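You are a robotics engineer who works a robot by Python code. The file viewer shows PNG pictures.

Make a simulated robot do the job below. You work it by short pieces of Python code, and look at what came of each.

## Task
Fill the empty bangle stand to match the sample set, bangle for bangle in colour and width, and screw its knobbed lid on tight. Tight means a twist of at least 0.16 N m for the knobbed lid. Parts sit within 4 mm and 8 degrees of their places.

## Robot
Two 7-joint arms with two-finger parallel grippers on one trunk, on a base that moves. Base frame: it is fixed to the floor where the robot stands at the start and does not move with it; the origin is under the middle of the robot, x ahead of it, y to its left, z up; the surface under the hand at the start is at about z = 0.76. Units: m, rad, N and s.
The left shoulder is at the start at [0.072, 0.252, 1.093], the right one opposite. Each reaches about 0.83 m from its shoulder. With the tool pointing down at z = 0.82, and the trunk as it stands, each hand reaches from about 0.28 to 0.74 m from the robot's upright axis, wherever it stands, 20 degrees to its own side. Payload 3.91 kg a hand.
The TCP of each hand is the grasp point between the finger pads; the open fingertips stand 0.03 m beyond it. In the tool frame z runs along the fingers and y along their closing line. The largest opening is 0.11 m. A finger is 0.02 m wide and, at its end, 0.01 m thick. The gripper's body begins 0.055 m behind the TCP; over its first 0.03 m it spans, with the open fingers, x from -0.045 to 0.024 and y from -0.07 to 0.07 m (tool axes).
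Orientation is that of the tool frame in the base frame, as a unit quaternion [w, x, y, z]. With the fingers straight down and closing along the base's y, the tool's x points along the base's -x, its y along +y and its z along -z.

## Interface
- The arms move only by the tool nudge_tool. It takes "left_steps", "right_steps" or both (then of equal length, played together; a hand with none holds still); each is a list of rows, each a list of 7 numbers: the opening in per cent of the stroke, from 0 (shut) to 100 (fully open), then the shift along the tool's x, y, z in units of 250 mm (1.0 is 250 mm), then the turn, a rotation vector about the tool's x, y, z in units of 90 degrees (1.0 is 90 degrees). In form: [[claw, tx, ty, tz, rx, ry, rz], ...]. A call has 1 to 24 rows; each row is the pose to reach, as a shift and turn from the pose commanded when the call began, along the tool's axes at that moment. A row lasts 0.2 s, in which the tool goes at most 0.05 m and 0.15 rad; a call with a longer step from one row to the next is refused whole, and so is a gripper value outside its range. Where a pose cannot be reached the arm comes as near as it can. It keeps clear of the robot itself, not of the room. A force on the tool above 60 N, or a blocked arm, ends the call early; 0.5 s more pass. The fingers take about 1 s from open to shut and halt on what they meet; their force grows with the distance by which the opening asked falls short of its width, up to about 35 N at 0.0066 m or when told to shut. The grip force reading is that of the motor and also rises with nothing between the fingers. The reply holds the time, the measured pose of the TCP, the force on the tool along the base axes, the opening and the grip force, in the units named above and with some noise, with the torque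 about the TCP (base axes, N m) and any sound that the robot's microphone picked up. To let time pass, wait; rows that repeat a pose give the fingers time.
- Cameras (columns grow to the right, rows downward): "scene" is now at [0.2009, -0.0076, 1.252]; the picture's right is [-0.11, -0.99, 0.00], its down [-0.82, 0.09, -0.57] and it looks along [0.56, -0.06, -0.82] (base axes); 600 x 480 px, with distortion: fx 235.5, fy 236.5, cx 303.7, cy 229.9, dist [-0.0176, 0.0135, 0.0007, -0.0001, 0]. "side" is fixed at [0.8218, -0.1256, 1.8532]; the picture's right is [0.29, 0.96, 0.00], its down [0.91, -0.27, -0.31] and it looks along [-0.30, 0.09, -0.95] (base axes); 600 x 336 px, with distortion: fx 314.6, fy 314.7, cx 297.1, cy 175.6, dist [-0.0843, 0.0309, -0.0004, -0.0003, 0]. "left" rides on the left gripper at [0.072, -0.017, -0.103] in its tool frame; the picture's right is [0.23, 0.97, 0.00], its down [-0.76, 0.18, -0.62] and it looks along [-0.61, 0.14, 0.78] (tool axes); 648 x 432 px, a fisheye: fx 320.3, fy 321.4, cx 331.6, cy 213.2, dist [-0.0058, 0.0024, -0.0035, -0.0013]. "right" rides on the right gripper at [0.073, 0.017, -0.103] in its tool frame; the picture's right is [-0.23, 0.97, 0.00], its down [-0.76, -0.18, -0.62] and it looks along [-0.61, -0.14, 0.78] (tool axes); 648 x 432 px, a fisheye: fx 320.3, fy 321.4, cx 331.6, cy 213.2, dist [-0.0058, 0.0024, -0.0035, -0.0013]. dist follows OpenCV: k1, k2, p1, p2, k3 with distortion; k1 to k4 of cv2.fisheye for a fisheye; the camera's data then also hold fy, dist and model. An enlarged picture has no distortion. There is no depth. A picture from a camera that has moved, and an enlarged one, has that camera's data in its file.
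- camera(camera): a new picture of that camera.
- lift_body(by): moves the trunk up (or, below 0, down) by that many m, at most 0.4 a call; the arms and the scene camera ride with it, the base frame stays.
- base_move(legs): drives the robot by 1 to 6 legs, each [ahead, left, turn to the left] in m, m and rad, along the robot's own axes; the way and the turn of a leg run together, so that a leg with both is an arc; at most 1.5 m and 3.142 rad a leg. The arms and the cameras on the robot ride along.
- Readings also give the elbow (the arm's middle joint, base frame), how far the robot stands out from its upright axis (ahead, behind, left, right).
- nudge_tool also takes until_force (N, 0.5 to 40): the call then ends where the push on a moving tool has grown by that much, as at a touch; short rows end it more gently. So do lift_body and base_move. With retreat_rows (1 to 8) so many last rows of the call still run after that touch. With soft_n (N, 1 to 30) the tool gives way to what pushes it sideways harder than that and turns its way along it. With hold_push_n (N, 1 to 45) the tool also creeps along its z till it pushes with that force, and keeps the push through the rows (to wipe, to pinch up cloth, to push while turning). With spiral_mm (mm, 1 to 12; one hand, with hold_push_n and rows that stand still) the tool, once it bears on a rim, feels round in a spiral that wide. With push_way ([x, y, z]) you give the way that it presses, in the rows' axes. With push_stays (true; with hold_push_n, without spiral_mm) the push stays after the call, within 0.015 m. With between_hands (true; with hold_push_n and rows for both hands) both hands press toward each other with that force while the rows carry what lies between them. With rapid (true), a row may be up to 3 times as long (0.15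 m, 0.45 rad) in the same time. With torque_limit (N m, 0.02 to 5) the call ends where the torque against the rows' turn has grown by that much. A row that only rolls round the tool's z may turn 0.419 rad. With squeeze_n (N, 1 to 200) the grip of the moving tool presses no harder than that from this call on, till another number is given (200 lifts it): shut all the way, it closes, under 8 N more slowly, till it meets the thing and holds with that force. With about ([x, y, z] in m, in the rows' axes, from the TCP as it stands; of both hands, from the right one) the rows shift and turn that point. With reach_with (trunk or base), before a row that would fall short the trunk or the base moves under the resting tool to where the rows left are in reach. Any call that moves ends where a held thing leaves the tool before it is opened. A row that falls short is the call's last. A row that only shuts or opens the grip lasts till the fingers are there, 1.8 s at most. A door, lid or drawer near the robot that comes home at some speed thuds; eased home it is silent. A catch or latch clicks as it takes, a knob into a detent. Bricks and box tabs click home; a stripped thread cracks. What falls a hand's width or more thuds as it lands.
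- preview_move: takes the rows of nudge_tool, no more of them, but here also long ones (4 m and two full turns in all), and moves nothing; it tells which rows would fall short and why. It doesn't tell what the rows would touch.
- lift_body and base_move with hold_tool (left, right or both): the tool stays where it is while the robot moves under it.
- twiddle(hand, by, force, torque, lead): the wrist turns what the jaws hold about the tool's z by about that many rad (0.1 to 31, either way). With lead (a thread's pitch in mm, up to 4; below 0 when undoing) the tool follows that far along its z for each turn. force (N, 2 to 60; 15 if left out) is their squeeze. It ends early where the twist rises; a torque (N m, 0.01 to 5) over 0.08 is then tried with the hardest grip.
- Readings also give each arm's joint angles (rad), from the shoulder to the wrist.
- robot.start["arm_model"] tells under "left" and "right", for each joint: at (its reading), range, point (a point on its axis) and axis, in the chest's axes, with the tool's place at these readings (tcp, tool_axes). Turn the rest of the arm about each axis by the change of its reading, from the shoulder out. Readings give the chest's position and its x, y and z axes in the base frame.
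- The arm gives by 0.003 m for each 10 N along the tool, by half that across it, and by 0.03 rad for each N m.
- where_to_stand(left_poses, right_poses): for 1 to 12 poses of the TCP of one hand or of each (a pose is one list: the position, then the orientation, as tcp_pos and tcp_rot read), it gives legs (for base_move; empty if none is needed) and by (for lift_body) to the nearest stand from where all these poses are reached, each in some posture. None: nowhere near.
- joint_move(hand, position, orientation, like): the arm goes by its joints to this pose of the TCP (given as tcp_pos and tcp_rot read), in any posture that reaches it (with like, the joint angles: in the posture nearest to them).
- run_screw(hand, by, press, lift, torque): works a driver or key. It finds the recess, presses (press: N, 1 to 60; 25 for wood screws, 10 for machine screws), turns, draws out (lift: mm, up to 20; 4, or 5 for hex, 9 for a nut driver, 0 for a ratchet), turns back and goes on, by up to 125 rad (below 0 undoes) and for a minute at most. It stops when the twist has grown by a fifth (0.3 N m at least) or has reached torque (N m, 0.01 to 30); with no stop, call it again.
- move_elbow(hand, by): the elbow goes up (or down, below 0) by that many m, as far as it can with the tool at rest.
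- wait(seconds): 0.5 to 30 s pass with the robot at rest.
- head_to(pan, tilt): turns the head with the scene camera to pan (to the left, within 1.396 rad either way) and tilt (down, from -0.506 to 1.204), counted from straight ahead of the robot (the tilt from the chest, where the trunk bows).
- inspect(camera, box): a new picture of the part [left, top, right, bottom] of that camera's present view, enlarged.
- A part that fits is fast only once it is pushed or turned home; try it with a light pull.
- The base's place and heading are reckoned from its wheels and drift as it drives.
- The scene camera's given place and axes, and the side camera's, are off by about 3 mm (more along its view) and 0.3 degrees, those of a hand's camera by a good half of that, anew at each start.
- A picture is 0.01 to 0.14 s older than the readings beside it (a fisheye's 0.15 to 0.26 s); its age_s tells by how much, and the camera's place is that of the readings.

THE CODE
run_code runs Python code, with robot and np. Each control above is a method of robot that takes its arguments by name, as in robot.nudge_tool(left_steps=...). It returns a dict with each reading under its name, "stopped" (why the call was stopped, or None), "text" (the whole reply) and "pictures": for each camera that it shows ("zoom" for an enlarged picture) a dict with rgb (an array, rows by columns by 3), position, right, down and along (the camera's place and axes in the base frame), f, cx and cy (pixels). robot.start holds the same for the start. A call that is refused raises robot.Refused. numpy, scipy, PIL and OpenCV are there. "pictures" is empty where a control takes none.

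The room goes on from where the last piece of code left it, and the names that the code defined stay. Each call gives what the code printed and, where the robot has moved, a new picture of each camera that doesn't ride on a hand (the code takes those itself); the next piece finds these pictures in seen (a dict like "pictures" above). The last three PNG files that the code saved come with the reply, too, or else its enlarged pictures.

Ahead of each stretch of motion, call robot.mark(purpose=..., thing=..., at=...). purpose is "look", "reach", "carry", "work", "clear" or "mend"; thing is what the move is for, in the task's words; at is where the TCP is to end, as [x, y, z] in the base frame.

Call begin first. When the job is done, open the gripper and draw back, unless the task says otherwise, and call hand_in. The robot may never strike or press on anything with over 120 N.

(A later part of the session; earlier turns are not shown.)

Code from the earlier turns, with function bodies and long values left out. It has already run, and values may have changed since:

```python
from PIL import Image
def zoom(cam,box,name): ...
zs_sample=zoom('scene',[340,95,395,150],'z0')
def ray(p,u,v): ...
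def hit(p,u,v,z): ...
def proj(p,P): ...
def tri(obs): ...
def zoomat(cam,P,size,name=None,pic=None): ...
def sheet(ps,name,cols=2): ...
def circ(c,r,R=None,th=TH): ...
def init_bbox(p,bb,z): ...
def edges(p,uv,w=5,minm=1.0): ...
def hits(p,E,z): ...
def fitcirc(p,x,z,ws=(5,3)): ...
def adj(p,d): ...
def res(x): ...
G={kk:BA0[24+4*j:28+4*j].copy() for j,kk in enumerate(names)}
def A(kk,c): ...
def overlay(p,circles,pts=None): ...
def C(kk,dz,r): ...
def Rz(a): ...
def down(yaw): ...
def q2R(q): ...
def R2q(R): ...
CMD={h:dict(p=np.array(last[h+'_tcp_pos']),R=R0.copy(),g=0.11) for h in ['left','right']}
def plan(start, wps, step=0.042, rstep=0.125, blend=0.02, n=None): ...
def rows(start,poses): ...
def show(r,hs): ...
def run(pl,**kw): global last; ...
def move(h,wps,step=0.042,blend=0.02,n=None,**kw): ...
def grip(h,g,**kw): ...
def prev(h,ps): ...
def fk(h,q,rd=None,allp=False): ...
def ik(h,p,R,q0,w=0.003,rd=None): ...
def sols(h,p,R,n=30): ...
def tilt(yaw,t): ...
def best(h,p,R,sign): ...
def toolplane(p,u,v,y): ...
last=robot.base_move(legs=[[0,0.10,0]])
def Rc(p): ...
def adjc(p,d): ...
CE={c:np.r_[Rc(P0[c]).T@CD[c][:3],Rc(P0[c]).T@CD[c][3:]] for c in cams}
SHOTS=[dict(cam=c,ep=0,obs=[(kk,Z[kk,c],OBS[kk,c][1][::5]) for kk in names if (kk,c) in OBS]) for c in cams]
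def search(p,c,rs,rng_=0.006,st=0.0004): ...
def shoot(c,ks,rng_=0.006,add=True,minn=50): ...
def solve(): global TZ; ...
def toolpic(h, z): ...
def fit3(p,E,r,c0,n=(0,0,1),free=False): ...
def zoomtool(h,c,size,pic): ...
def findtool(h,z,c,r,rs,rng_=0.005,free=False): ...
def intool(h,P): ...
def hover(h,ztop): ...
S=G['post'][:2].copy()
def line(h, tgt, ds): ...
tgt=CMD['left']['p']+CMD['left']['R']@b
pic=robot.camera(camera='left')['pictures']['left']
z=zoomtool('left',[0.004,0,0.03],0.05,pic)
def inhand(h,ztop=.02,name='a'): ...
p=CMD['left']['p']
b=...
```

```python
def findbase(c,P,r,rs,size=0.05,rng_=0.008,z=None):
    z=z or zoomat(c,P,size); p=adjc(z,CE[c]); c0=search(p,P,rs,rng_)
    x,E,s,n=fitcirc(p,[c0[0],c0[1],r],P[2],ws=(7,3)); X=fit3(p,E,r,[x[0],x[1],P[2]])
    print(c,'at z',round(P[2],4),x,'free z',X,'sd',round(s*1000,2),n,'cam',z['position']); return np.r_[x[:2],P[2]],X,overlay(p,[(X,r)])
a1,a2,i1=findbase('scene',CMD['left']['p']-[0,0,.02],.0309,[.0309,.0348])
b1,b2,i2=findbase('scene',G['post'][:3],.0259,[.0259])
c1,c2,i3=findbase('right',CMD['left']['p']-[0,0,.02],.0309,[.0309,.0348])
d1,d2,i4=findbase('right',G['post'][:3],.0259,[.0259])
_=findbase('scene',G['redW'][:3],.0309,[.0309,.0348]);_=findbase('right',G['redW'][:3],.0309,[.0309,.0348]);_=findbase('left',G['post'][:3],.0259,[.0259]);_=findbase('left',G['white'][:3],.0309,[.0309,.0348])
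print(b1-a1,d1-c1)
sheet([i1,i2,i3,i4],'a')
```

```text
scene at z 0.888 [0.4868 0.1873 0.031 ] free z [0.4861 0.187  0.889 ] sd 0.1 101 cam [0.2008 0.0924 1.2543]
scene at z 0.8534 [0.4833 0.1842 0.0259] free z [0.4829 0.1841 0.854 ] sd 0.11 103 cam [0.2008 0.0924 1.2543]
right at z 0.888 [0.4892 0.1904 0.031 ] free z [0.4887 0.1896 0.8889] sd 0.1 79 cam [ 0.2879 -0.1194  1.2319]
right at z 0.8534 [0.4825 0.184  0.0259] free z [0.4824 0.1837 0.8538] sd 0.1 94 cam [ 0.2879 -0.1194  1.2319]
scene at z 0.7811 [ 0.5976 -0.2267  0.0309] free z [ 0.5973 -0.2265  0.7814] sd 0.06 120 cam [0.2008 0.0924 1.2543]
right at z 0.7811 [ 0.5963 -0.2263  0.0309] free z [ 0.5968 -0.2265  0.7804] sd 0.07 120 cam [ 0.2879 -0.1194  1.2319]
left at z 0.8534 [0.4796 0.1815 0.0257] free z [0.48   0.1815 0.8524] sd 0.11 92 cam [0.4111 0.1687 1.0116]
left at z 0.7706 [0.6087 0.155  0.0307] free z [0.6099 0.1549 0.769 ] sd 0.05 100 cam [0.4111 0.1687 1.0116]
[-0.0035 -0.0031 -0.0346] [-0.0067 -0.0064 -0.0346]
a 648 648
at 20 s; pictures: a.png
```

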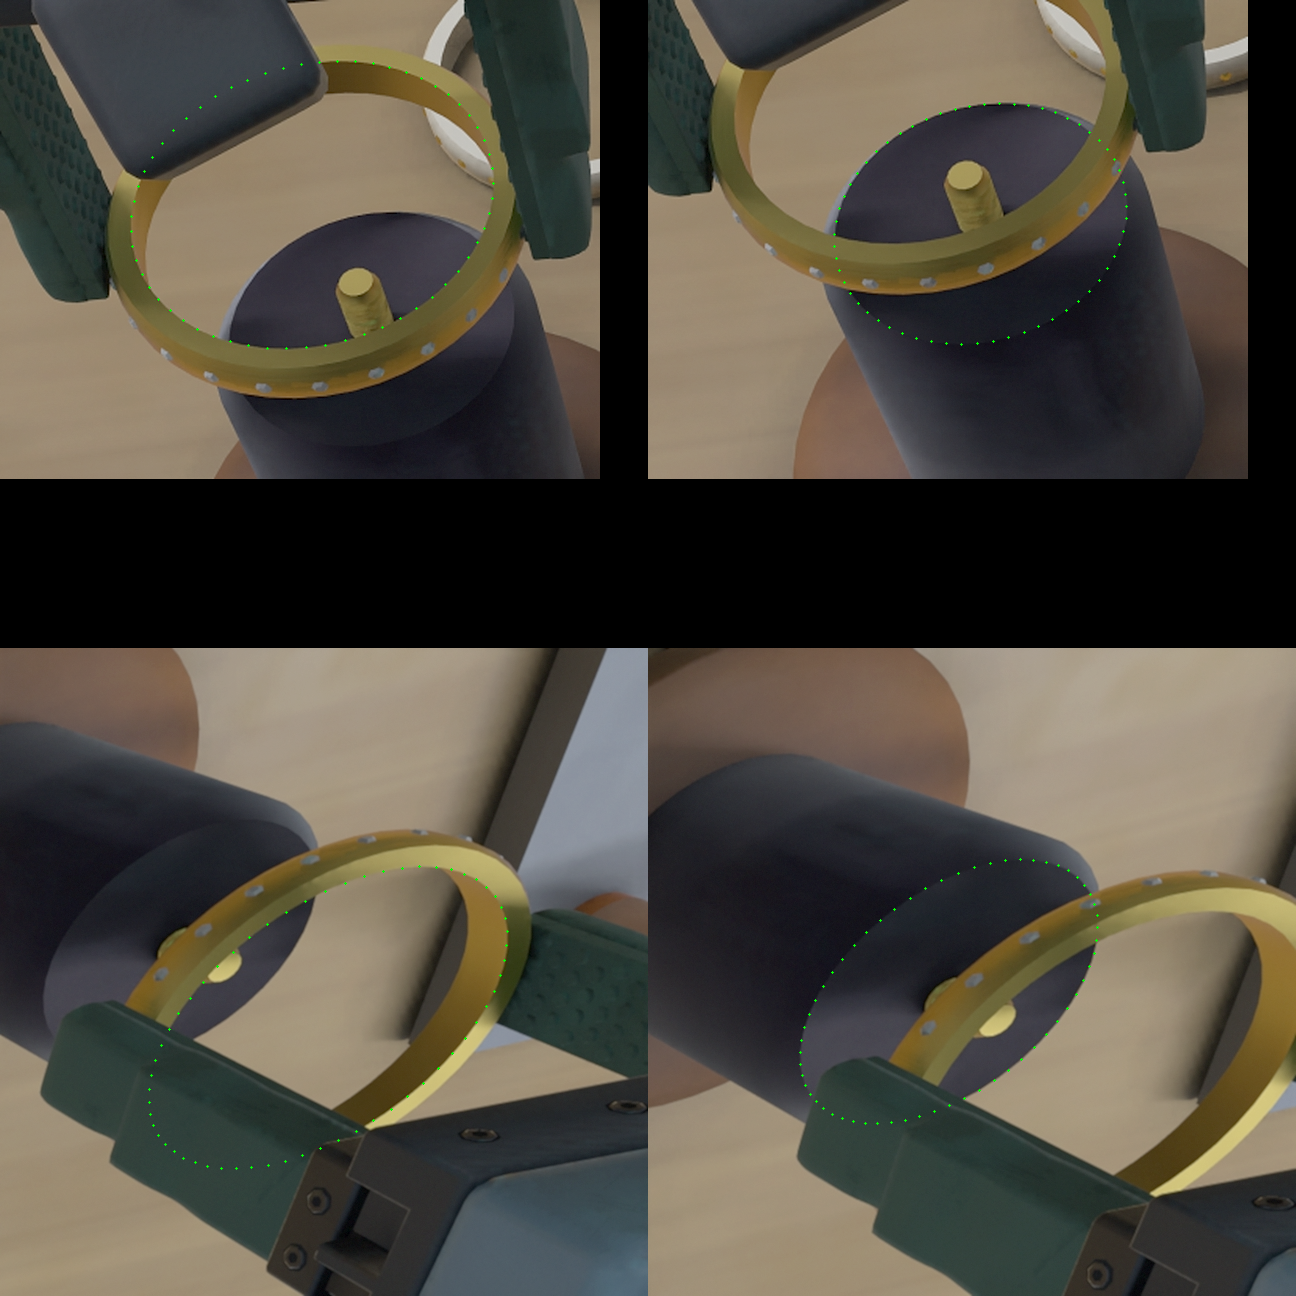

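```python
def rest(s=0.5):
    global last
    last=robot.wait(seconds=s); show(last,['left','right']); print(last['chest position'],last['robot x, y, heading'])
rest()
b,po=hover('left',0.02)
a1,a2,i1=findbase('scene',CMD['left']['p']-[0,0,.02],.0309,[.0309,.0348])
b1,b2,i2=findbase('scene',G['post'][:3],.0259,[.0259])
c1,c2,i3=findbase('right',CMD['left']['p']-[0,0,.02],.0309,[.0309,.0348])
d1,d2,i4=findbase('right',G['post'][:3],.0259,[.0259])
print(b1-a1,d1-c1)
```

```text
t 20.4 stopped None ['left_mean force: [0.31, -0.13, -0.37]', 'right_mean force: [-0.54, -0.11, 0.42]']
  left [0.4839 0.1863 0.9083] err [0.0006 0.0013 0.0003] rot [-0.    -0.002 -0.002] F [0.3, -0.1, 0.1] T [0.02, -0.01, 0.01] gap 0.0713 13.2 
    q [2.096, 0.475, -1.56, 1.805, -1.569, 1.581, -1.813] elbow [0.3821, 0.4779, 1.0951]
  right [ 0.3616 -0.1367  1.1286] err [0.0001 0.0003 0.    ] rot [0.002  0.     0.0003] F [0.7, 0.3, 0.5] T [0.01, 0.02, 0.0] gap 0.1102 0.0 
    q [0.325, 2.421, 0.681, 2.122, 2.45, -1.4, 0.862] elbow [0.1457, -0.3584, 1.3479]
[0.0545, 0.099, 1.1047] [0.0004, 0.0994, -0.001]
   fit [-0.0005 -0.0003  0.02  ] sd 0.05 120
   free [-0.0005 -0.0003  0.0199 -0.0002 -0.0012]
   fit [ 0.001  -0.0023  0.0562] sd 0.17 100
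bangle [-0.0005 -0.0003  0.02  ] post [ 0.001  -0.0023  0.0562] post base [0.4823 0.1827 0.8518] diff tool [ 0.0016 -0.0021  0.0363]
a 648 648
scene at z 0.888 [0.4865 0.1867 0.031 ] free z [0.4857 0.1865 0.889 ] sd 0.08 101 cam [0.2008 0.0924 1.2543]
scene at z 0.8534 [0.4833 0.1841 0.0259] free z [0.4827 0.1839 0.8543] sd 0.11 106 cam [0.2008 0.0924 1.2543]
right at z 0.888 [0.4852 0.1878 0.0309] free z [0.4853 0.1878 0.888 ] sd 0.07 76 cam [ 0.2879 -0.1194  1.232 ]
right at z 0.8534 [0.4826 0.1841 0.0259] free z [0.4826 0.1841 0.8535] sd 0.14 92 cam [ 0.2879 -0.1194  1.232 ]
[-0.0031 -0.0026 -0.0346] [-0.0026 -0.0037 -0.0346]
at 20 s; pictures: scene, side, a.png
```

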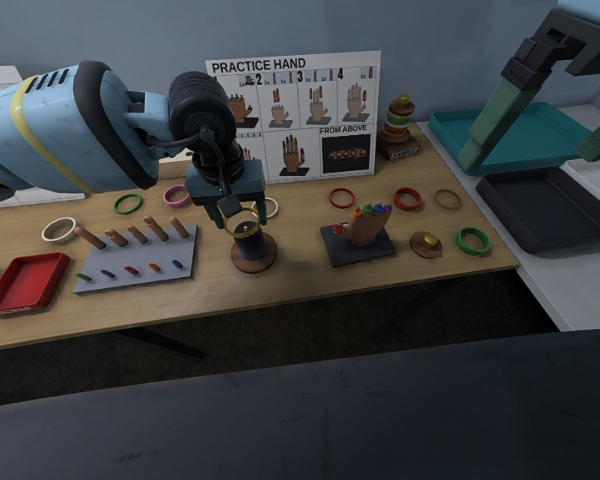

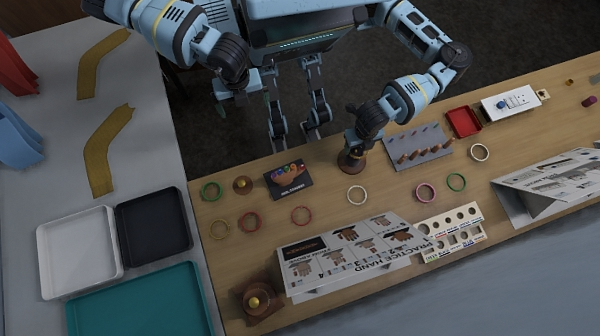

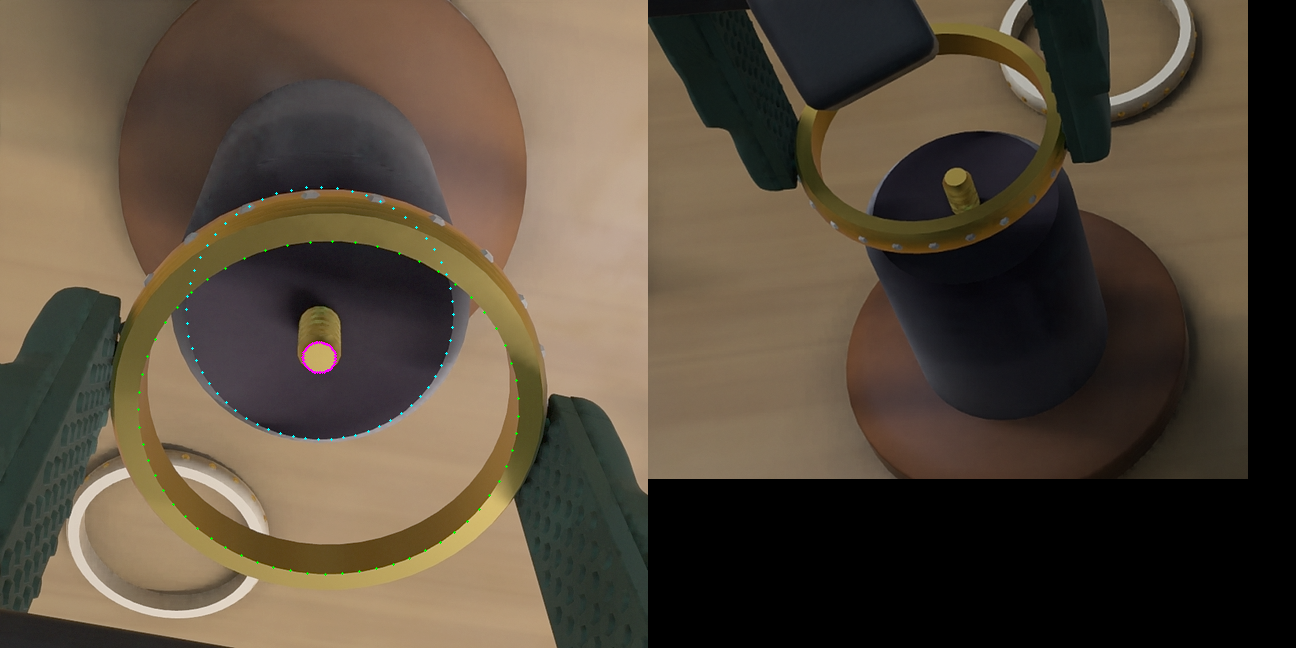

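```python
SHOTS[:]=[s for s in SHOTS if s['ep']==0]
ks=['white','redW','goldR','greenW','lid','post']
ims=shoot('scene',ks)+shoot('right',['redW','goldR','greenW','lid','post'])+shoot('left',['post','white'])
solve()
tgt=CMD['left']['p']+[-.002,-.0024,0]
STAND={'left':tgt[:2].copy()+[0.0005,-0.0003]}
robot.mark(purpose='carry',thing='narrow gold bangle',at=[float(tgt[0]),float(tgt[1]),0.8145])
run({'left':line('left',tgt,[.005,.007]+[.01]*7+[.006,.0035,.002])},until_force=3)
b=inhand('left',.02,'a'); zs=zoomat('scene',[*S,0.83],0.08,'b'); zs=zoomat('right',[*S,0.83],0.07,'c')
```

```text
scene white d mm [ 0.12 -0.97  0.03] sd 0.11 80
scene redW d mm [ 0.2  -1.06  0.04] sd 0.06 120
scene goldR d mm [ 0.19 -1.15  0.02] sd 0.04 120
scene greenW d mm [ 0.22 -1.21  0.02] sd 0.04 120
scene lid d mm [ 0.07 -1.13  0.04] sd 0.14 113
scene post d mm [ 0.11 -0.9  -0.03] sd 0.11 110
right redW d mm [-0.84 -0.72  0.  ] sd 0.07 120
right goldR d mm [-0.87 -0.67 -0.03] sd 0.05 119
right greenW d mm [-0.76 -0.65 -0.03] sd 0.03 120
right lid d mm [-0.74 -0.74 -0.06] sd 0.14 114
right post d mm [-0.68 -0.88 -0.04] sd 0.09 88
left post d mm [ 0.56 -1.05 -0.23] sd 0.14 105
left white d mm [ 0.24 -1.1  -0.1 ] sd 0.06 100
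scene [-0.0031  0.0009  0.0033 -0.003  -0.003   0.0078]
side [ 0.0001  0.0002 -0.0032  0.     -0.0029  0.0006]
left [-0.0002  0.0028  0.0012  0.001  -0.0003 -0.0035]
right [-0.     -0.0002  0.0008 -0.0004 -0.0016  0.0033]
epoch [-0.0003 -0.0019  0.      0.0011]
table 0.7595528124674679 0.001469730559747134 pad 0.05630542885671033 rms 0.30343315899426554
white [0.6139 0.1577 0.7696 0.031 ] [0.001  0.0007 0.0015 0.0001]
redW [ 0.5982 -0.2271  0.78    0.0309] [0.0011 0.0008 0.0015 0.0001]
goldR [ 0.5909 -0.3417  0.7688  0.031 ] [0.0011 0.0009 0.0015 0.0001]
greenW [ 0.4522 -0.335   0.7797  0.031 ] [0.001  0.0009 0.0015 0.0001]
goldL [0.6378 0.2803 0.7698 0.0309] [0.0011 0.0008 0.0015 0.0001]
lid [ 0.4588 -0.2246  0.7656  0.0369] [0.0009 0.0007 0.0015 0.0001]
post [0.484  0.1843 0.8525 0.026 ] [0.0009 0.0006 0.0013 0.0001]
last shot noise [ 0.0002 -0.     -0.0006  0.0001  0.0007 -0.    ]
t 24.7 stopped None ["left joints allow a turn about the tool's z of: [1.047, -4.887]"]
  left [0.4812 0.1828 0.8134] err [-0.0001  0.0002 -0.0011] rot [-0.    -0.002 -0.002] F [0.2, 0.9, -0.7] T [-0.01, 0.01, 0.0] gap 0.0713 13.3 
    q [1.944, 0.454, -1.653, 1.766, -1.735, 1.454, -1.817] elbow [0.3814, 0.4733, 1.044]
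   fit [-0.0002 -0.0002  0.0192] sd 0.12 68
   free [-0.0003 -0.0002  0.0191 -0.0045  0.0071]
at 25 s; pictures: scene, side, a.png, b.png, c.png
```

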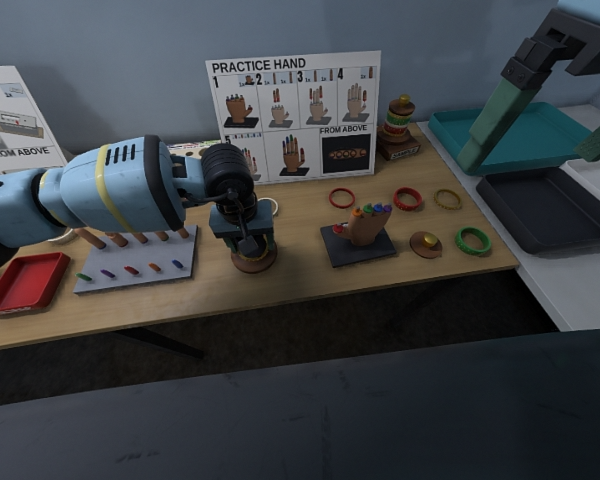

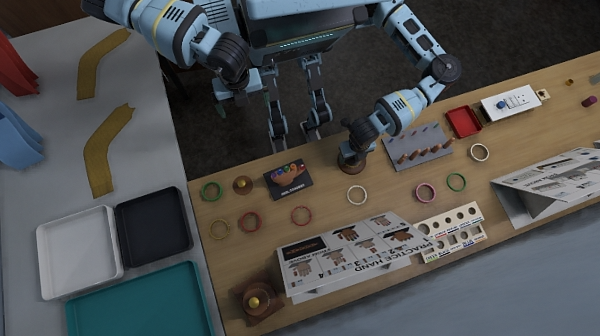

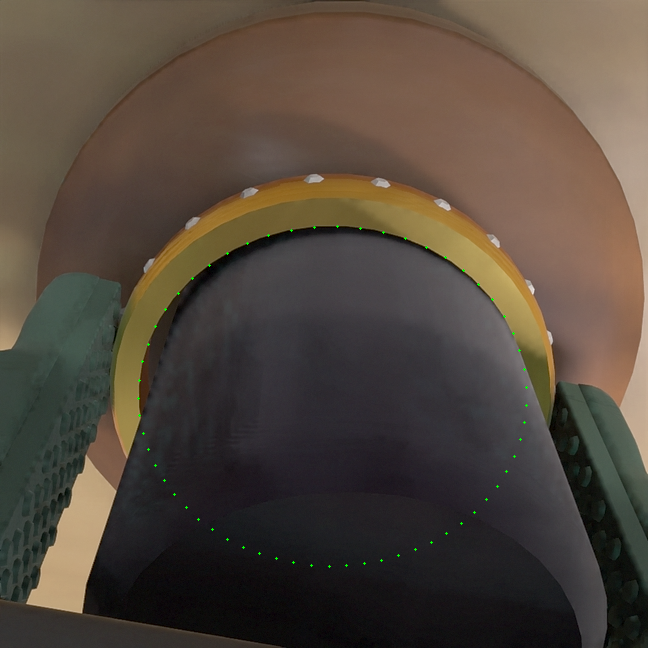

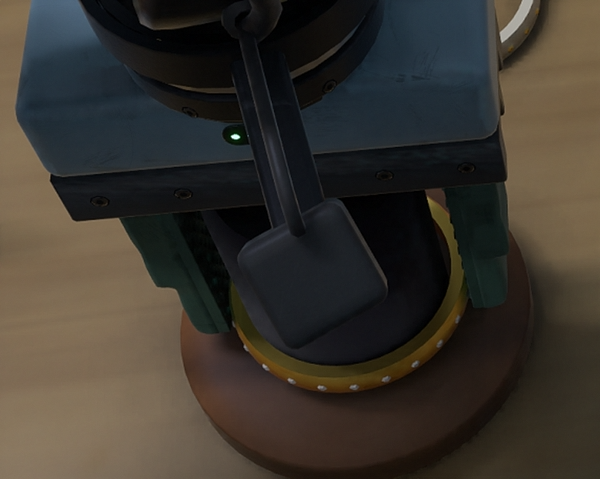

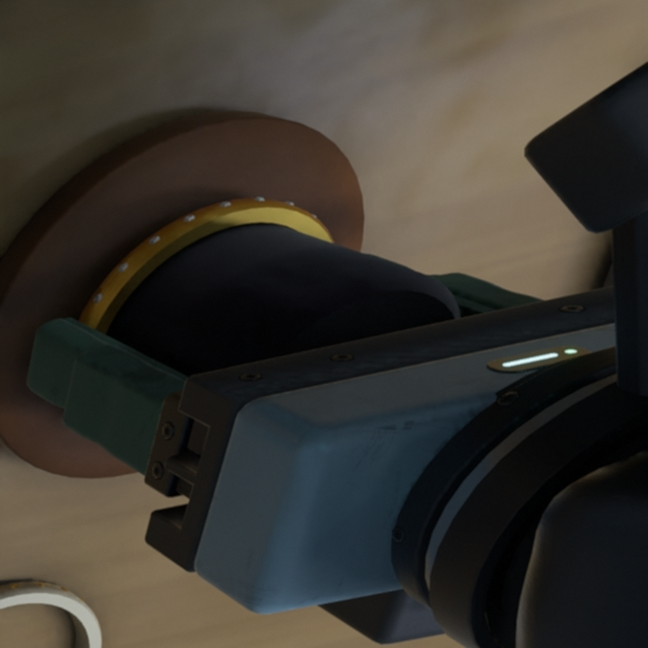

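```python
PARK=np.array([0.57,0.40,0.95])
robot.mark(purpose='clear',thing='narrow gold bangle',at=list(PARK))
grip('left',0.09)
p=CMD['left']['p']
move('left',[([p[0],p[1],0.935],None,None),(PARK,None,None)],blend=0.014)
g=G['redW']; tp=np.array([g[0],g[1],0.88])
qa=np.array(last['right_joint angles']); qb,e=ik('right',tp,down(0),np.array([2.1,.7,-1.65,1.4,1.6,-1.5,.7])); print(qb,e)
for s in np.linspace(0,1,9):
    P,RR,pts=fk('right',qa+(qb-qa)*s,allp=True); print(P,RR[:,2],pts[3])
zs=zoomat('scene',[*S,0.81],0.08,'b')
```

```text
t 25.3 stopped None ['left_mean force: [0.02, 0.09, -0.14]', 'right_mean force: [0.08, -0.06, -0.03]', "left joints allow a turn about the tool's z of: [1.047, -4.887]"]
  left [0.4812 0.1828 0.8134] err [-0.0001  0.0002 -0.0011] rot [-0.    -0.002 -0.002] F [0.4, 0.1, 0.7] T [0.01, 0.01, -0.02] gap 0.0902 0.0 
    q [1.943, 0.454, -1.653, 1.766, -1.735, 1.454, -1.817] elbow [0.3814, 0.4733, 1.044]
t 27.9 stopped None ["left joints allow a turn about the tool's z of: [0.524, -5.411]"]
  left [0.5711 0.4018 0.9492] err [ 0.0011  0.0018 -0.0008] rot [-0.002 -0.    -0.002] F [0.1, -0.3, 0.5] T [-0.01, 0.0, -0.01] gap 0.0902 0.0 
    q [2.142, 0.827, -1.51, 1.531, -1.543, 1.667, -2.438] elbow [0.3195, 0.5762, 1.1059]
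[ 2.0987  0.7978 -1.6549  1.3759  1.5891 -1.4911  0.578 ] 6.265391907872155e-06
[ 0.3608 -0.1373  1.1284] [ 0.002  -0.0006 -1.    ] [ 0.1464 -0.3575  1.3481]
[ 0.3882 -0.2357  1.1463] [ 0.141   0.1168 -0.9831] [ 0.0947 -0.4107  1.3057]
[ 0.3993 -0.3226  1.1267] [ 0.232   0.2249 -0.9464] [ 0.0654 -0.4514  1.244 ]
[ 0.4128 -0.3765  1.0734] [ 0.2636  0.3277 -0.9073] [ 0.0648 -0.4767  1.1747]
[ 0.4395 -0.3871  1.0045] [ 0.2341  0.4139 -0.8797] [ 0.0929 -0.4852  1.1114]
[ 0.4776 -0.3587  0.9407] [ 0.1539  0.4548 -0.8772] [ 0.1441 -0.477   1.0661]
[ 0.519  -0.3082  0.8953] [ 0.0537  0.4132 -0.9091] [ 0.2081 -0.4532  1.0472]
[ 0.5585 -0.258   0.8737] [-0.015   0.2613 -0.9652] [ 0.2724 -0.4163  1.0573]
[ 0.5982 -0.2271  0.88  ] [ 0.  0. -1.] [ 0.3253 -0.3693  1.0939]
at 28 s; pictures: scene, side, b.png
```

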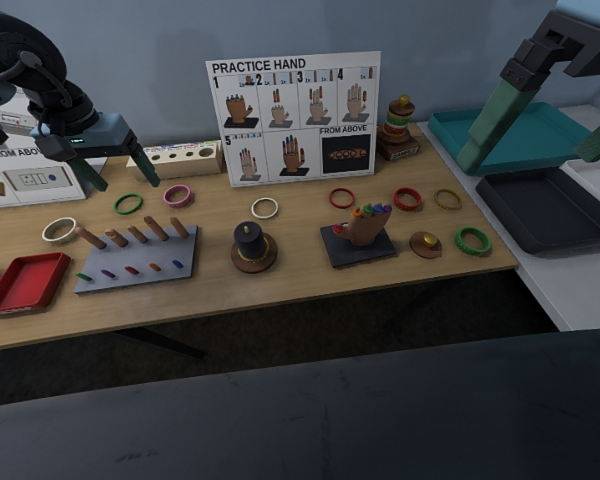

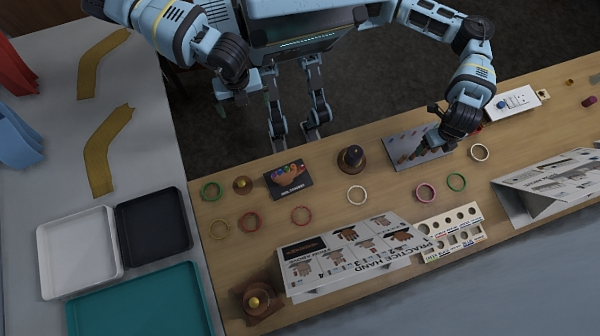

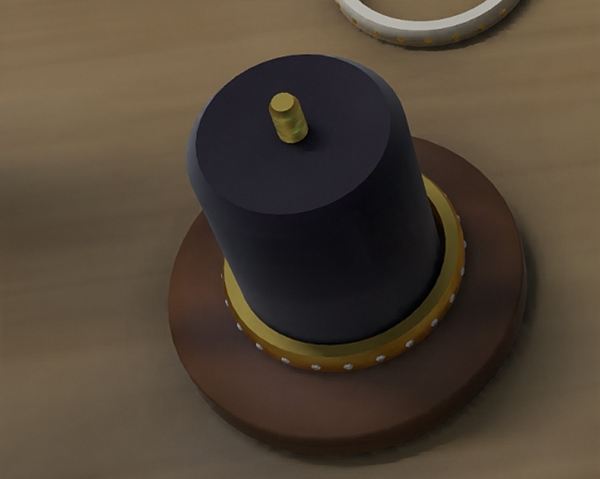

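```python
robot.mark(purpose='reach',thing='wide red bangle',at=[g[0],g[1],0.793])
last=robot.joint_move(hand='right',position=list(map(float,tp)),orientation=[0,0,1,0],like=list(map(float,qb)))
CMD['right'].update(p=tp.copy(),R=down(0)); show(last,['right']); rest()
ims=shoot('right',['redW','goldR'])
kk,z,E=SHOTS[-1]['obs'][0]
c=fit3(toolpic('right',z),E,.0309,[0,0,.1]); print(kk,c, CMD['right']['p']+CMD['right']['R']@c)
ps=adjc(zs_sample,CE['scene']); x=init_bbox(ps,np.array([201,427,48,166.]),0.895); x,E,s,n=fitcirc(ps,x,0.895); X=fit3(ps,E,.0369,[x[0],x[1],.895]); print('sample lid top',X,s,n)
Image.fromarray(overlay(ps,[(X,.0369)]+[(X-[0,0,.006+.078-hh],.035) for hh in [0,.01,.03,.04,.06,.07]])).save('a.png')
```

```text
t 32.8 stopped None []
  right [ 0.5977 -0.2278  0.8808] err [-0.0005 -0.0007  0.0008] rot [ 0.004  0.    -0.002] F [-0.5, 0.9, -0.7] T [-0.03, 0.05, -0.01] gap 0.1102 0.0 
    q [2.053, 0.803, -1.574, 1.381, 1.55, -1.529, 0.579] elbow [0.3257, -0.3681, 1.0817]
t 33.4 stopped None ['left_mean force: [-0.11, -0.27, -0.03]', 'right_mean force: [-0.02, 0.33, -0.08]']
  left [0.5691 0.4013 0.9508] err [-0.0009  0.0013  0.0008] rot [-0.    -0.002 -0.002] F [0.1, -0.1, 0.0] T [0.02, 0.0, -0.01] gap 0.0902 0.0 
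    q [2.145, 0.826, -1.508, 1.532, -1.543, 1.67, -2.435] elbow [0.3159, 0.5798, 1.1062]
  right [ 0.5975 -0.2279  0.8803] err [-0.0007 -0.0008  0.0003] rot [ 0.002  0.    -0.002] F [-0.1, 0.4, -0.5] T [0.01, 0.0, -0.04] gap 0.1102 0.1 
    q [2.053, 0.803, -1.574, 1.381, 1.55, -1.529, 0.579] elbow [0.3248, -0.3696, 1.0816]
[0.0556, 0.0993, 1.1043] [0.0004, 0.0994, -0.001]
right redW d mm [1.17 1.67 0.32] sd 0.04 120
right goldR d mm [1.05 0.77 0.2 ] sd 0.03 120
redW [0.0006 0.0008 0.0994] [ 0.5976 -0.2263  0.7806]
sample lid top [ 0.8508 -0.2643  0.8895] 0.00015947436916764667 96
at 33 s; pictures: scene, side, a.png
```

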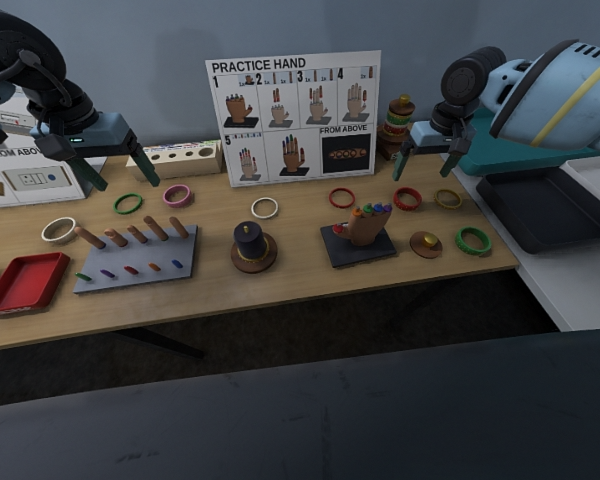

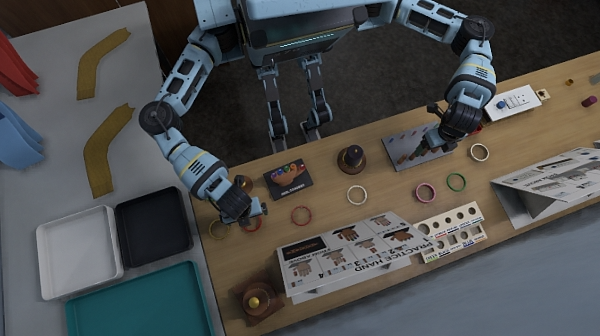

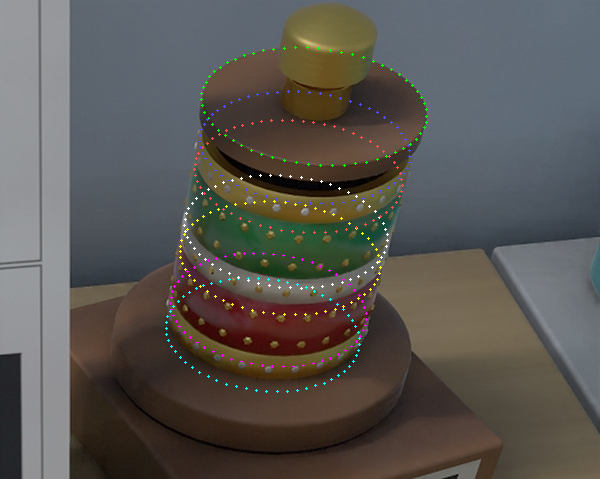

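```python
tgt=CMD['right']['p']+CMD['right']['R']@c; tgt[2]=0.7925
S=np.array([0.4828,0.1838])
r=prev('right',[(tgt,down(0)),([tgt[0],tgt[1]+.01,.87],down(0)),([.585,-.06,.93],down(0)),([*S,.93],down(0)),([*S,.815],down(0)),([*S,.935],down(0)),([.585,-.06,.94],down(0)),([*G['greenW'][:2],.9],down(0)),([*G['greenW'][:2],.792],down(0))])
if 'every row' in r['text']:
    move('right',[(tgt,None,0.092)],step=0.028)
    if abs(last['right_ft_force'][2])<4 and not last['stopped']:
        grip('right',0,squeeze_n=14)
        b=inhand('right',.0125)
```

```text
right every row is in reach
t 35.0 stopped None ["right joints allow a turn about the tool's z of: [2.443, -3.491]"]
  right [ 0.5964 -0.2279  0.7925] err [-0.0012 -0.0016  0.    ] rot [ 0.002  0.002 -0.002] F [0.0, -0.5, 0.0] T [0.01, -0.01, -0.03] gap 0.093 0.1 
    q [1.92, 0.777, -1.625, 1.333, 1.492, -1.368, 0.569] elbow [0.3261, -0.3648, 1.046]
t 36.5 stopped None ['left_mean force: [0.11, -0.06, 0.03]', 'right_mean force: [-0.01, -0.05, -0.07]', "right joints allow a turn about the tool's z of: [2.443, -3.491]"]
  right [ 0.5964 -0.2279  0.7924] err [-0.0012 -0.0016 -0.0001] rot [ 0.002  0.002 -0.002] F [-0.1, -0.1, -0.4] T [-0.01, 0.0, -0.01] gap 0.0711 13.4 
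    q [1.92, 0.777, -1.625, 1.333, 1.491, -1.368, 0.569] elbow [0.3261, -0.3648, 1.046]
   fit [-0.002   0.0003  0.0117] sd 0.05 120
   free [-0.002   0.0004  0.0118  0.0005 -0.004 ]
at 37 s; pictures: scene, side, a.png
```

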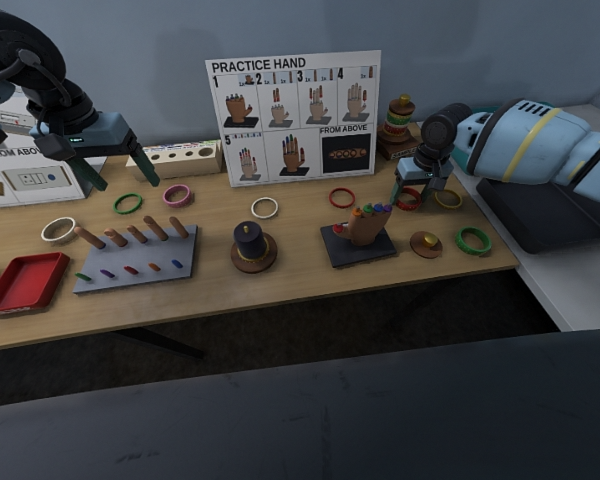

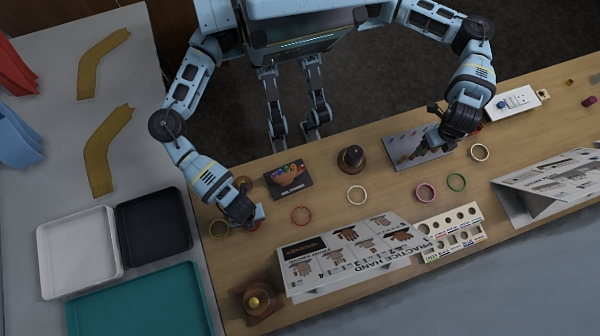

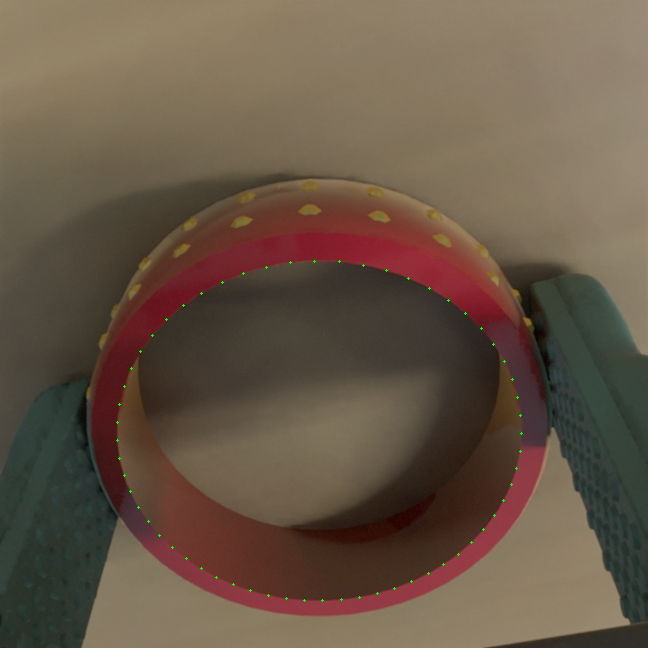

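```python
ZP=0.8523
def hover(h,b0):
    pic=robot.camera(camera=h)['pictures'][h]; z=zoomtool(h,[0.002,0,0.025],0.05,pic); p=toolpic(h,z)
    b,E=findtool(h,z,b0,.0309,[.0309,.0348],rng_=0.002); bf=fit3(p,E,.0309,b,free=True); print('   free',bf)
    c=intool(h,[*S,ZP]); c0=search(p,c,[.0259],0.005); x,E2,s,n=fitcirc(p,[c0[0],c0[1],.0259],c[2],ws=(5,3)); print('   post',x,s,n)
    po=np.r_[x[:2],c[2]]
    d=CMD[h]['R']@(po-b); print('hand cam: post - bangle (base)',d,'post at',CMD[h]['p']+CMD[h]['R']@po)
    zs=zoomat('scene',[*S,0.87],0.06)
    try:
        a1,a2,i1=findbase('scene',CMD[h]['p']+CMD[h]['R']@b,.0309,[.0309,.0348],z=zs,rng_=.005)
        b1,b2,i2=findbase('scene',np.array([*S,ZP]),.0259,[.0259],z=zs,rng_=.004); print('scene: post - bangle',b1-a1)
    except Exception as e: print(e); i2=zs['rgb']
    sheet([overlay(p,[(b,.0309),(po,.0259),(po-[0,0,.014],.003)]),i2],'a')
    return b,d
p=CMD['right']['p']; off=CMD['right']['R']@b
robot.mark(purpose='carry',thing='wide red bangle',at=[float(S[0]-off[0]),float(S[1]),0.818])
move('right',[([p[0],p[1]+.01,0.875],None,None),([.588,-.07,0.93],None,None),([S[0]+.02,S[1]-.07,.922],None,None),([S[0]-off[0],S[1]-off[1],0.909],None,None)],step=0.036,blend=0.02)
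if not last['stopped']:
    rest(); b,d=hover('right',b)
```

```text
t 40.3 stopped None ["right joints allow a turn about the tool's z of: [1.571, -4.363]"]
  right [0.4787 0.1818 0.9083] err [-0.0021 -0.0017 -0.0007] rot [ 0.002  0.002 -0.002] F [0.3, -0.2, -0.6] T [-0.01, 0.01, -0.01] gap 0.071 12.6 
    q [2.094, -0.012, -1.557, 1.412, 1.569, -1.583, 1.426] elbow [0.4038, -0.1168, 1.0952]
t 40.8 stopped None ['left_mean force: [-0.13, -0.22, 0.03]', 'right_mean force: [0.01, -0.32, -0.19]']
  left [0.5692 0.4013 0.9508] err [-0.0008  0.0013  0.0008] rot [-0.    -0.002 -0.002] F [-0.2, -0.8, 0.2] T [0.0, -0.01, -0.01] gap 0.0902 0.1 
    q [2.143, 0.826, -1.51, 1.532, -1.543, 1.669, -2.435] elbow [0.3196, 0.5778, 1.1105]
  right [0.4788 0.1814 0.9086] err [-0.002  -0.0021 -0.0004] rot [ 0.002  0.002 -0.002] F [-0.1, -0.4, -0.9] T [0.04, 0.03, -0.01] gap 0.071 12.6 
    q [2.094, -0.01, -1.557, 1.414, 1.569, -1.581, 1.426] elbow [0.4038, -0.1168, 1.0952]
[0.0549, 0.0998, 1.1058] [0.0004, 0.0995, -0.001]
   fit [-0.0019  0.0004  0.0117] sd 0.06 120
   free [-0.0019  0.0004  0.0117  0.0018 -0.0035]
   post [-0.0036  0.0027  0.0262] 0.00020966666708251337 103
hand cam: post - bangle (base) [ 0.0017  0.0023 -0.045 ] post at [0.4844 0.1862 0.8523]
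scene at z 0.8973 [0.4824 0.1818 0.031 ] free z [0.4818 0.1816 0.898 ] sd 0.07 118 cam [0.2008 0.0924 1.2545]
scene at z 0.8523 [0.4841 0.1841 0.026 ] free z [0.4831 0.1838 0.8538] sd 0.12 102 cam [0.2008 0.0924 1.2545]
scene: post - bangle [ 0.0017  0.0024 -0.045 ]
a 648 648
at 41 s; pictures: scene, side, a.png
```

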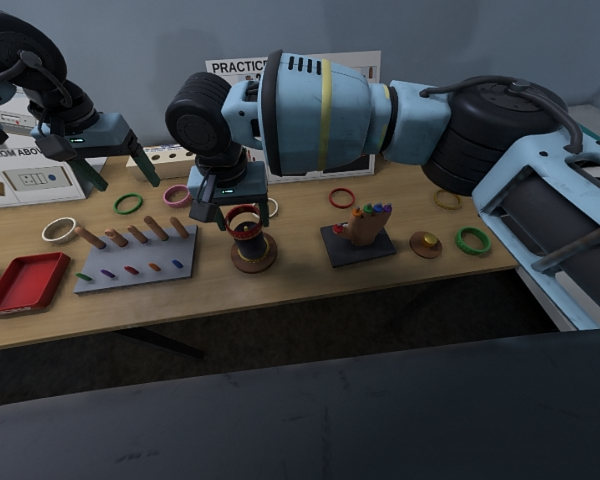

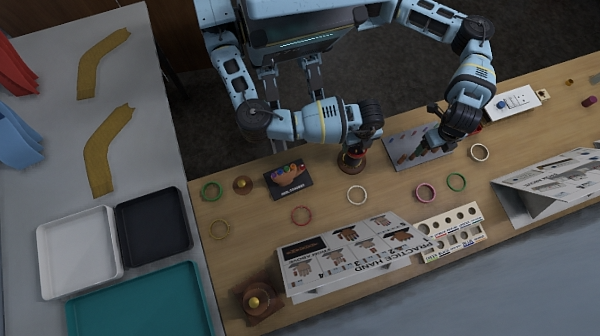

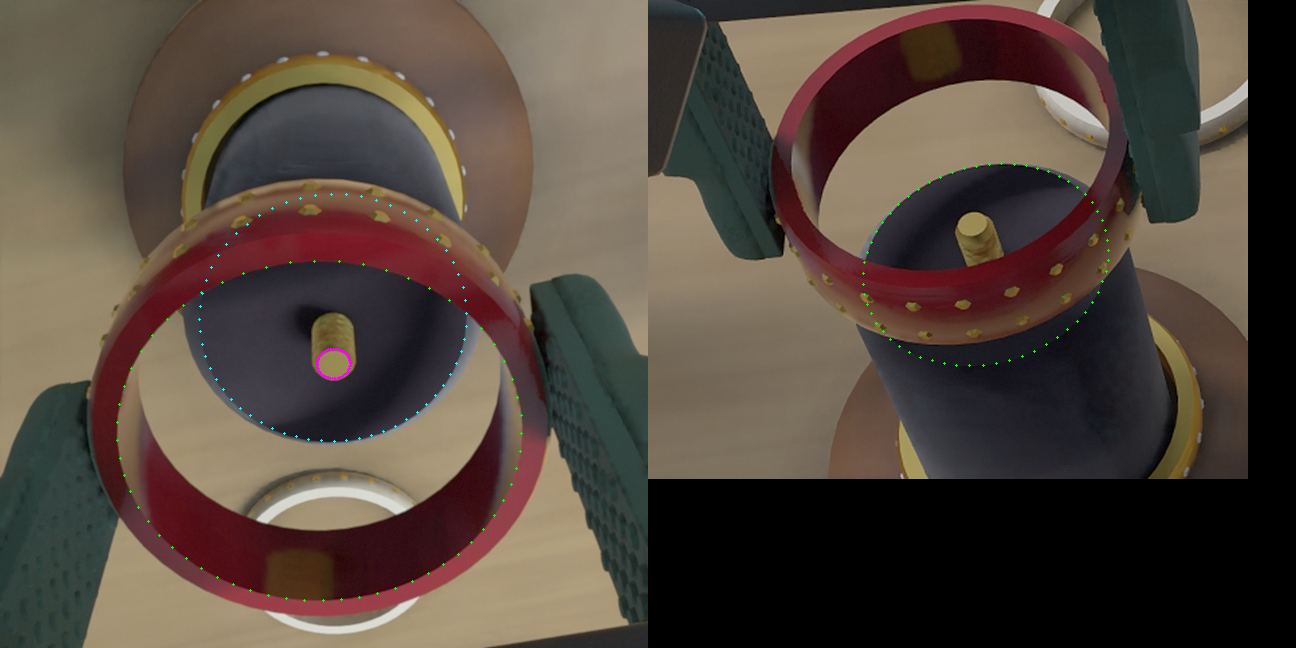

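```python
def lower(h,d,zend):
    tgt=CMD[h]['p']+[d[0],d[1],0]; tot=CMD[h]['p'][2]-zend
    tail=[.004,.002,.0012,.001,.001,.001,.001]; head=[.005,.007]; mid=tot-sum(tail)-sum(head); n=int(np.ceil(mid/.01))
    return run({h:line(h,tgt,head+[mid/n]*n+tail)},until_force=2.5)
SR=(CMD['right']['p']+d+CMD['right']['R']@b)[:2]-(CMD['right']['p']-np.array(last['right_tcp_pos']))[:2]; print('stand in right readings',SR)
lower('right',d,0.8155)
zs=zoomat('scene',[*S,0.81],0.07,'a'); zs=zoomat('left',[*S,0.81],0.07,'b')
```

```text
stand in right readings [0.4824 0.1841]
t 44.2 stopped stopped in row 9 (right hand): the force on the tool changed by as much as was asked; the commanded pose now lies on the row's line, as far along as the tool got ["right joints allow a turn about the tool's z of: [1.571, -4.363]"]
  right [0.4813 0.1849 0.8455] err [-0.0012 -0.0009  0.03  ] rot [ 0.002  0.002 -0.002] F [-0.3, -0.2, 0.7] T [-0.03, 0.0, 0.0] gap 0.071 12.7 
    q [2.004, -0.03, -1.637, 1.372, 1.494, -1.489, 1.408] elbow [0.4033, -0.1135, 1.0628]
at 44 s; pictures: scene, side, a.png, b.png
```

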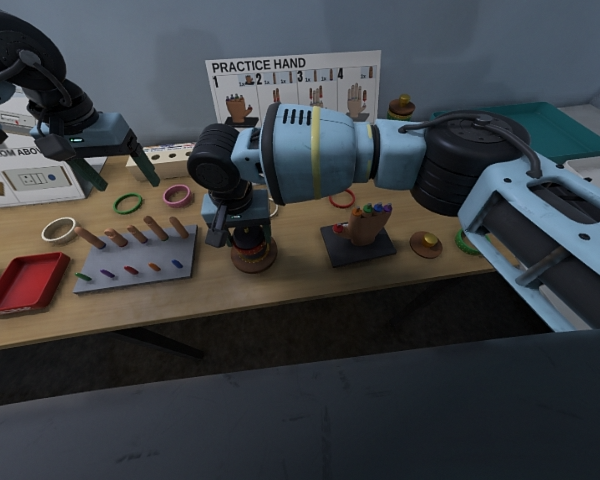

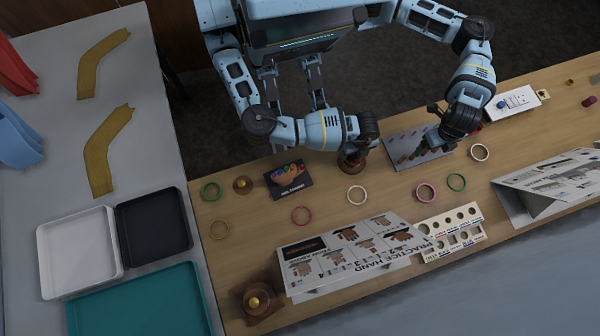

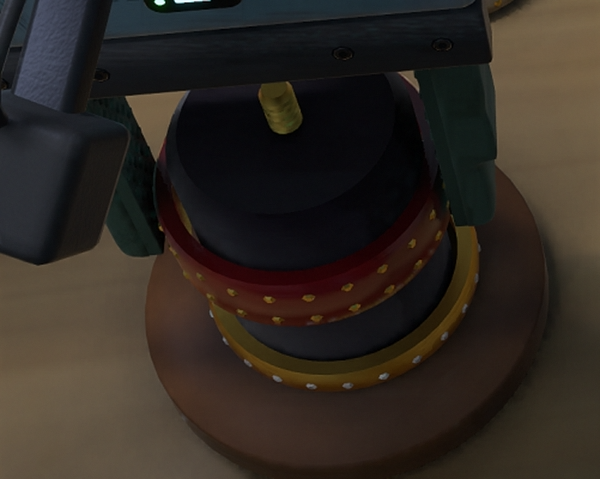

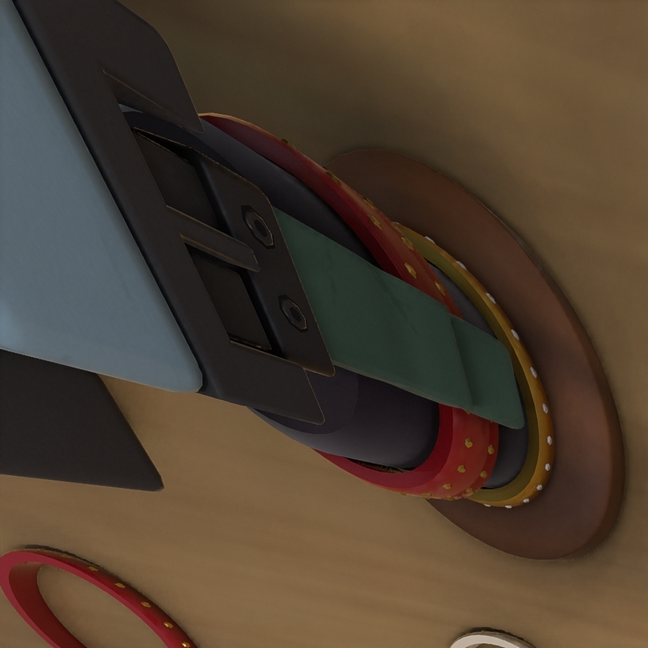

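```python
h='right'
pic=robot.camera(camera=h)['pictures'][h]; z=zoomtool(h,[0.002,0,0.015],0.05,pic); p=toolpic(h,z)
b2,E=findtool(h,z,b,.0309,[.0309,.0348],rng_=0.002); print(fit3(p,E,.0309,b2,free=True))
po,E2=findtool(h,z,intool(h,[*S,ZP]),.026,[.026])
print(b2,po)
_=findbase('scene',np.array([*S,ZP]),.0259,[.0259],rng_=.004)
sheet([overlay(p,[(b,.0309),(po,.026),([po[0],po[1],b[2]],.0285)]),zoomat('scene',[.48,-.06,.9],.13)['rgb']],'a')
```

```text
fit [-0.0018  0.0003  0.0113] sd 0.12 66
[-0.0018  0.0003  0.0112  0.001  -0.0104]
   fit [-0.0013 -0.0006 -0.0072] sd 0.09 99
[-0.0018  0.0003  0.0113] [-0.0013 -0.0006 -0.0072]
scene at z 0.8523 [0.4841 0.1841 0.026 ] free z [0.4827 0.1836 0.8543] sd 0.11 89 cam [0.2009 0.0924 1.2537]
a 648 648
at 44 s; pictures: a.png
```

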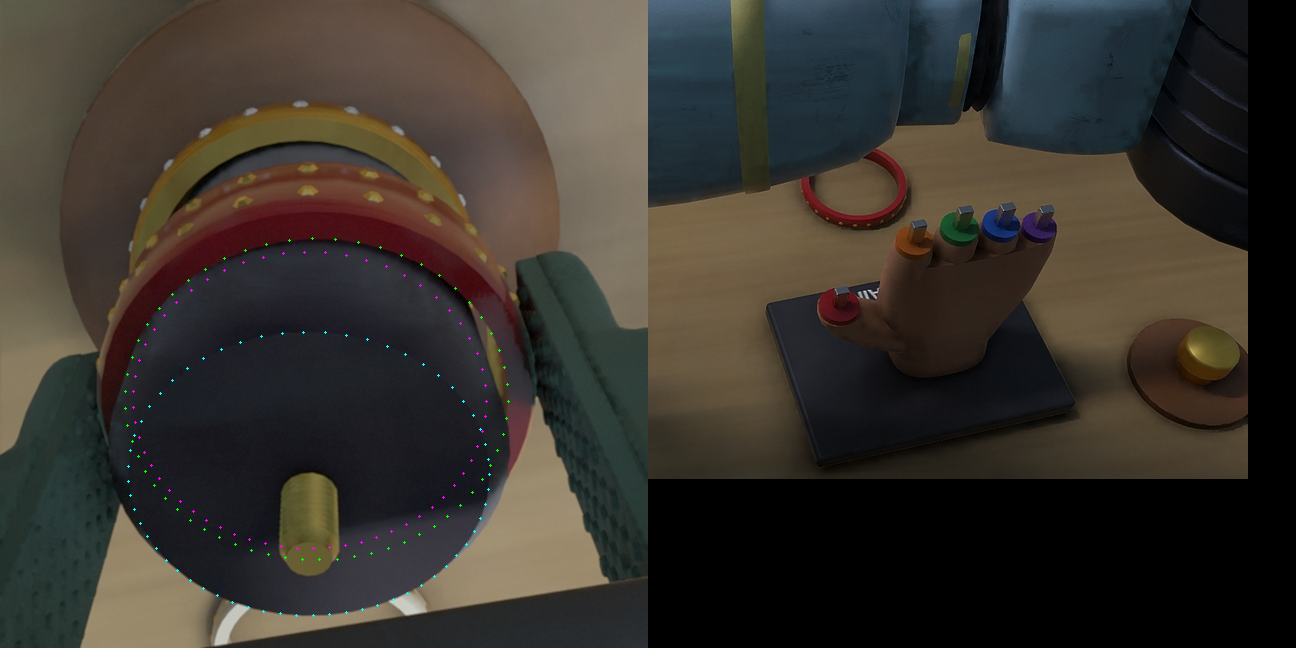

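```python
tgt=CMD['right']['p']+CMD['right']['R']@(po-b2)
run({'right':line('right',tgt,[.006,.008,.007,.003,.0015,.001,.001,.001,.001,.001])},until_force=4)
zs=zoomat('scene',[*S,0.81],0.07,'a'); zs=zoomat('left',[*S,0.81],0.07,'b')
```

```text
t 46.6 stopped stopped in row 8 (right hand): the force on the tool changed by as much as was asked; the commanded pose now lies on the row's line, as far along as the tool got ["right joints allow a turn about the tool's z of: [1.571, -4.363]"]
  right [0.4812 0.1839 0.8195] err [ 0.0004 -0.0001  0.0045] rot [ 0.002  0.002 -0.002] F [-1.7, 1.1, 0.0] T [0.02, 0.01, -0.03] gap 0.071 11.8 
    q [1.96, -0.031, -1.66, 1.356, 1.457, -1.457, 1.401] elbow [0.4008, -0.1088, 1.048]
at 47 s; pictures: scene, side, a.png, b.png
```

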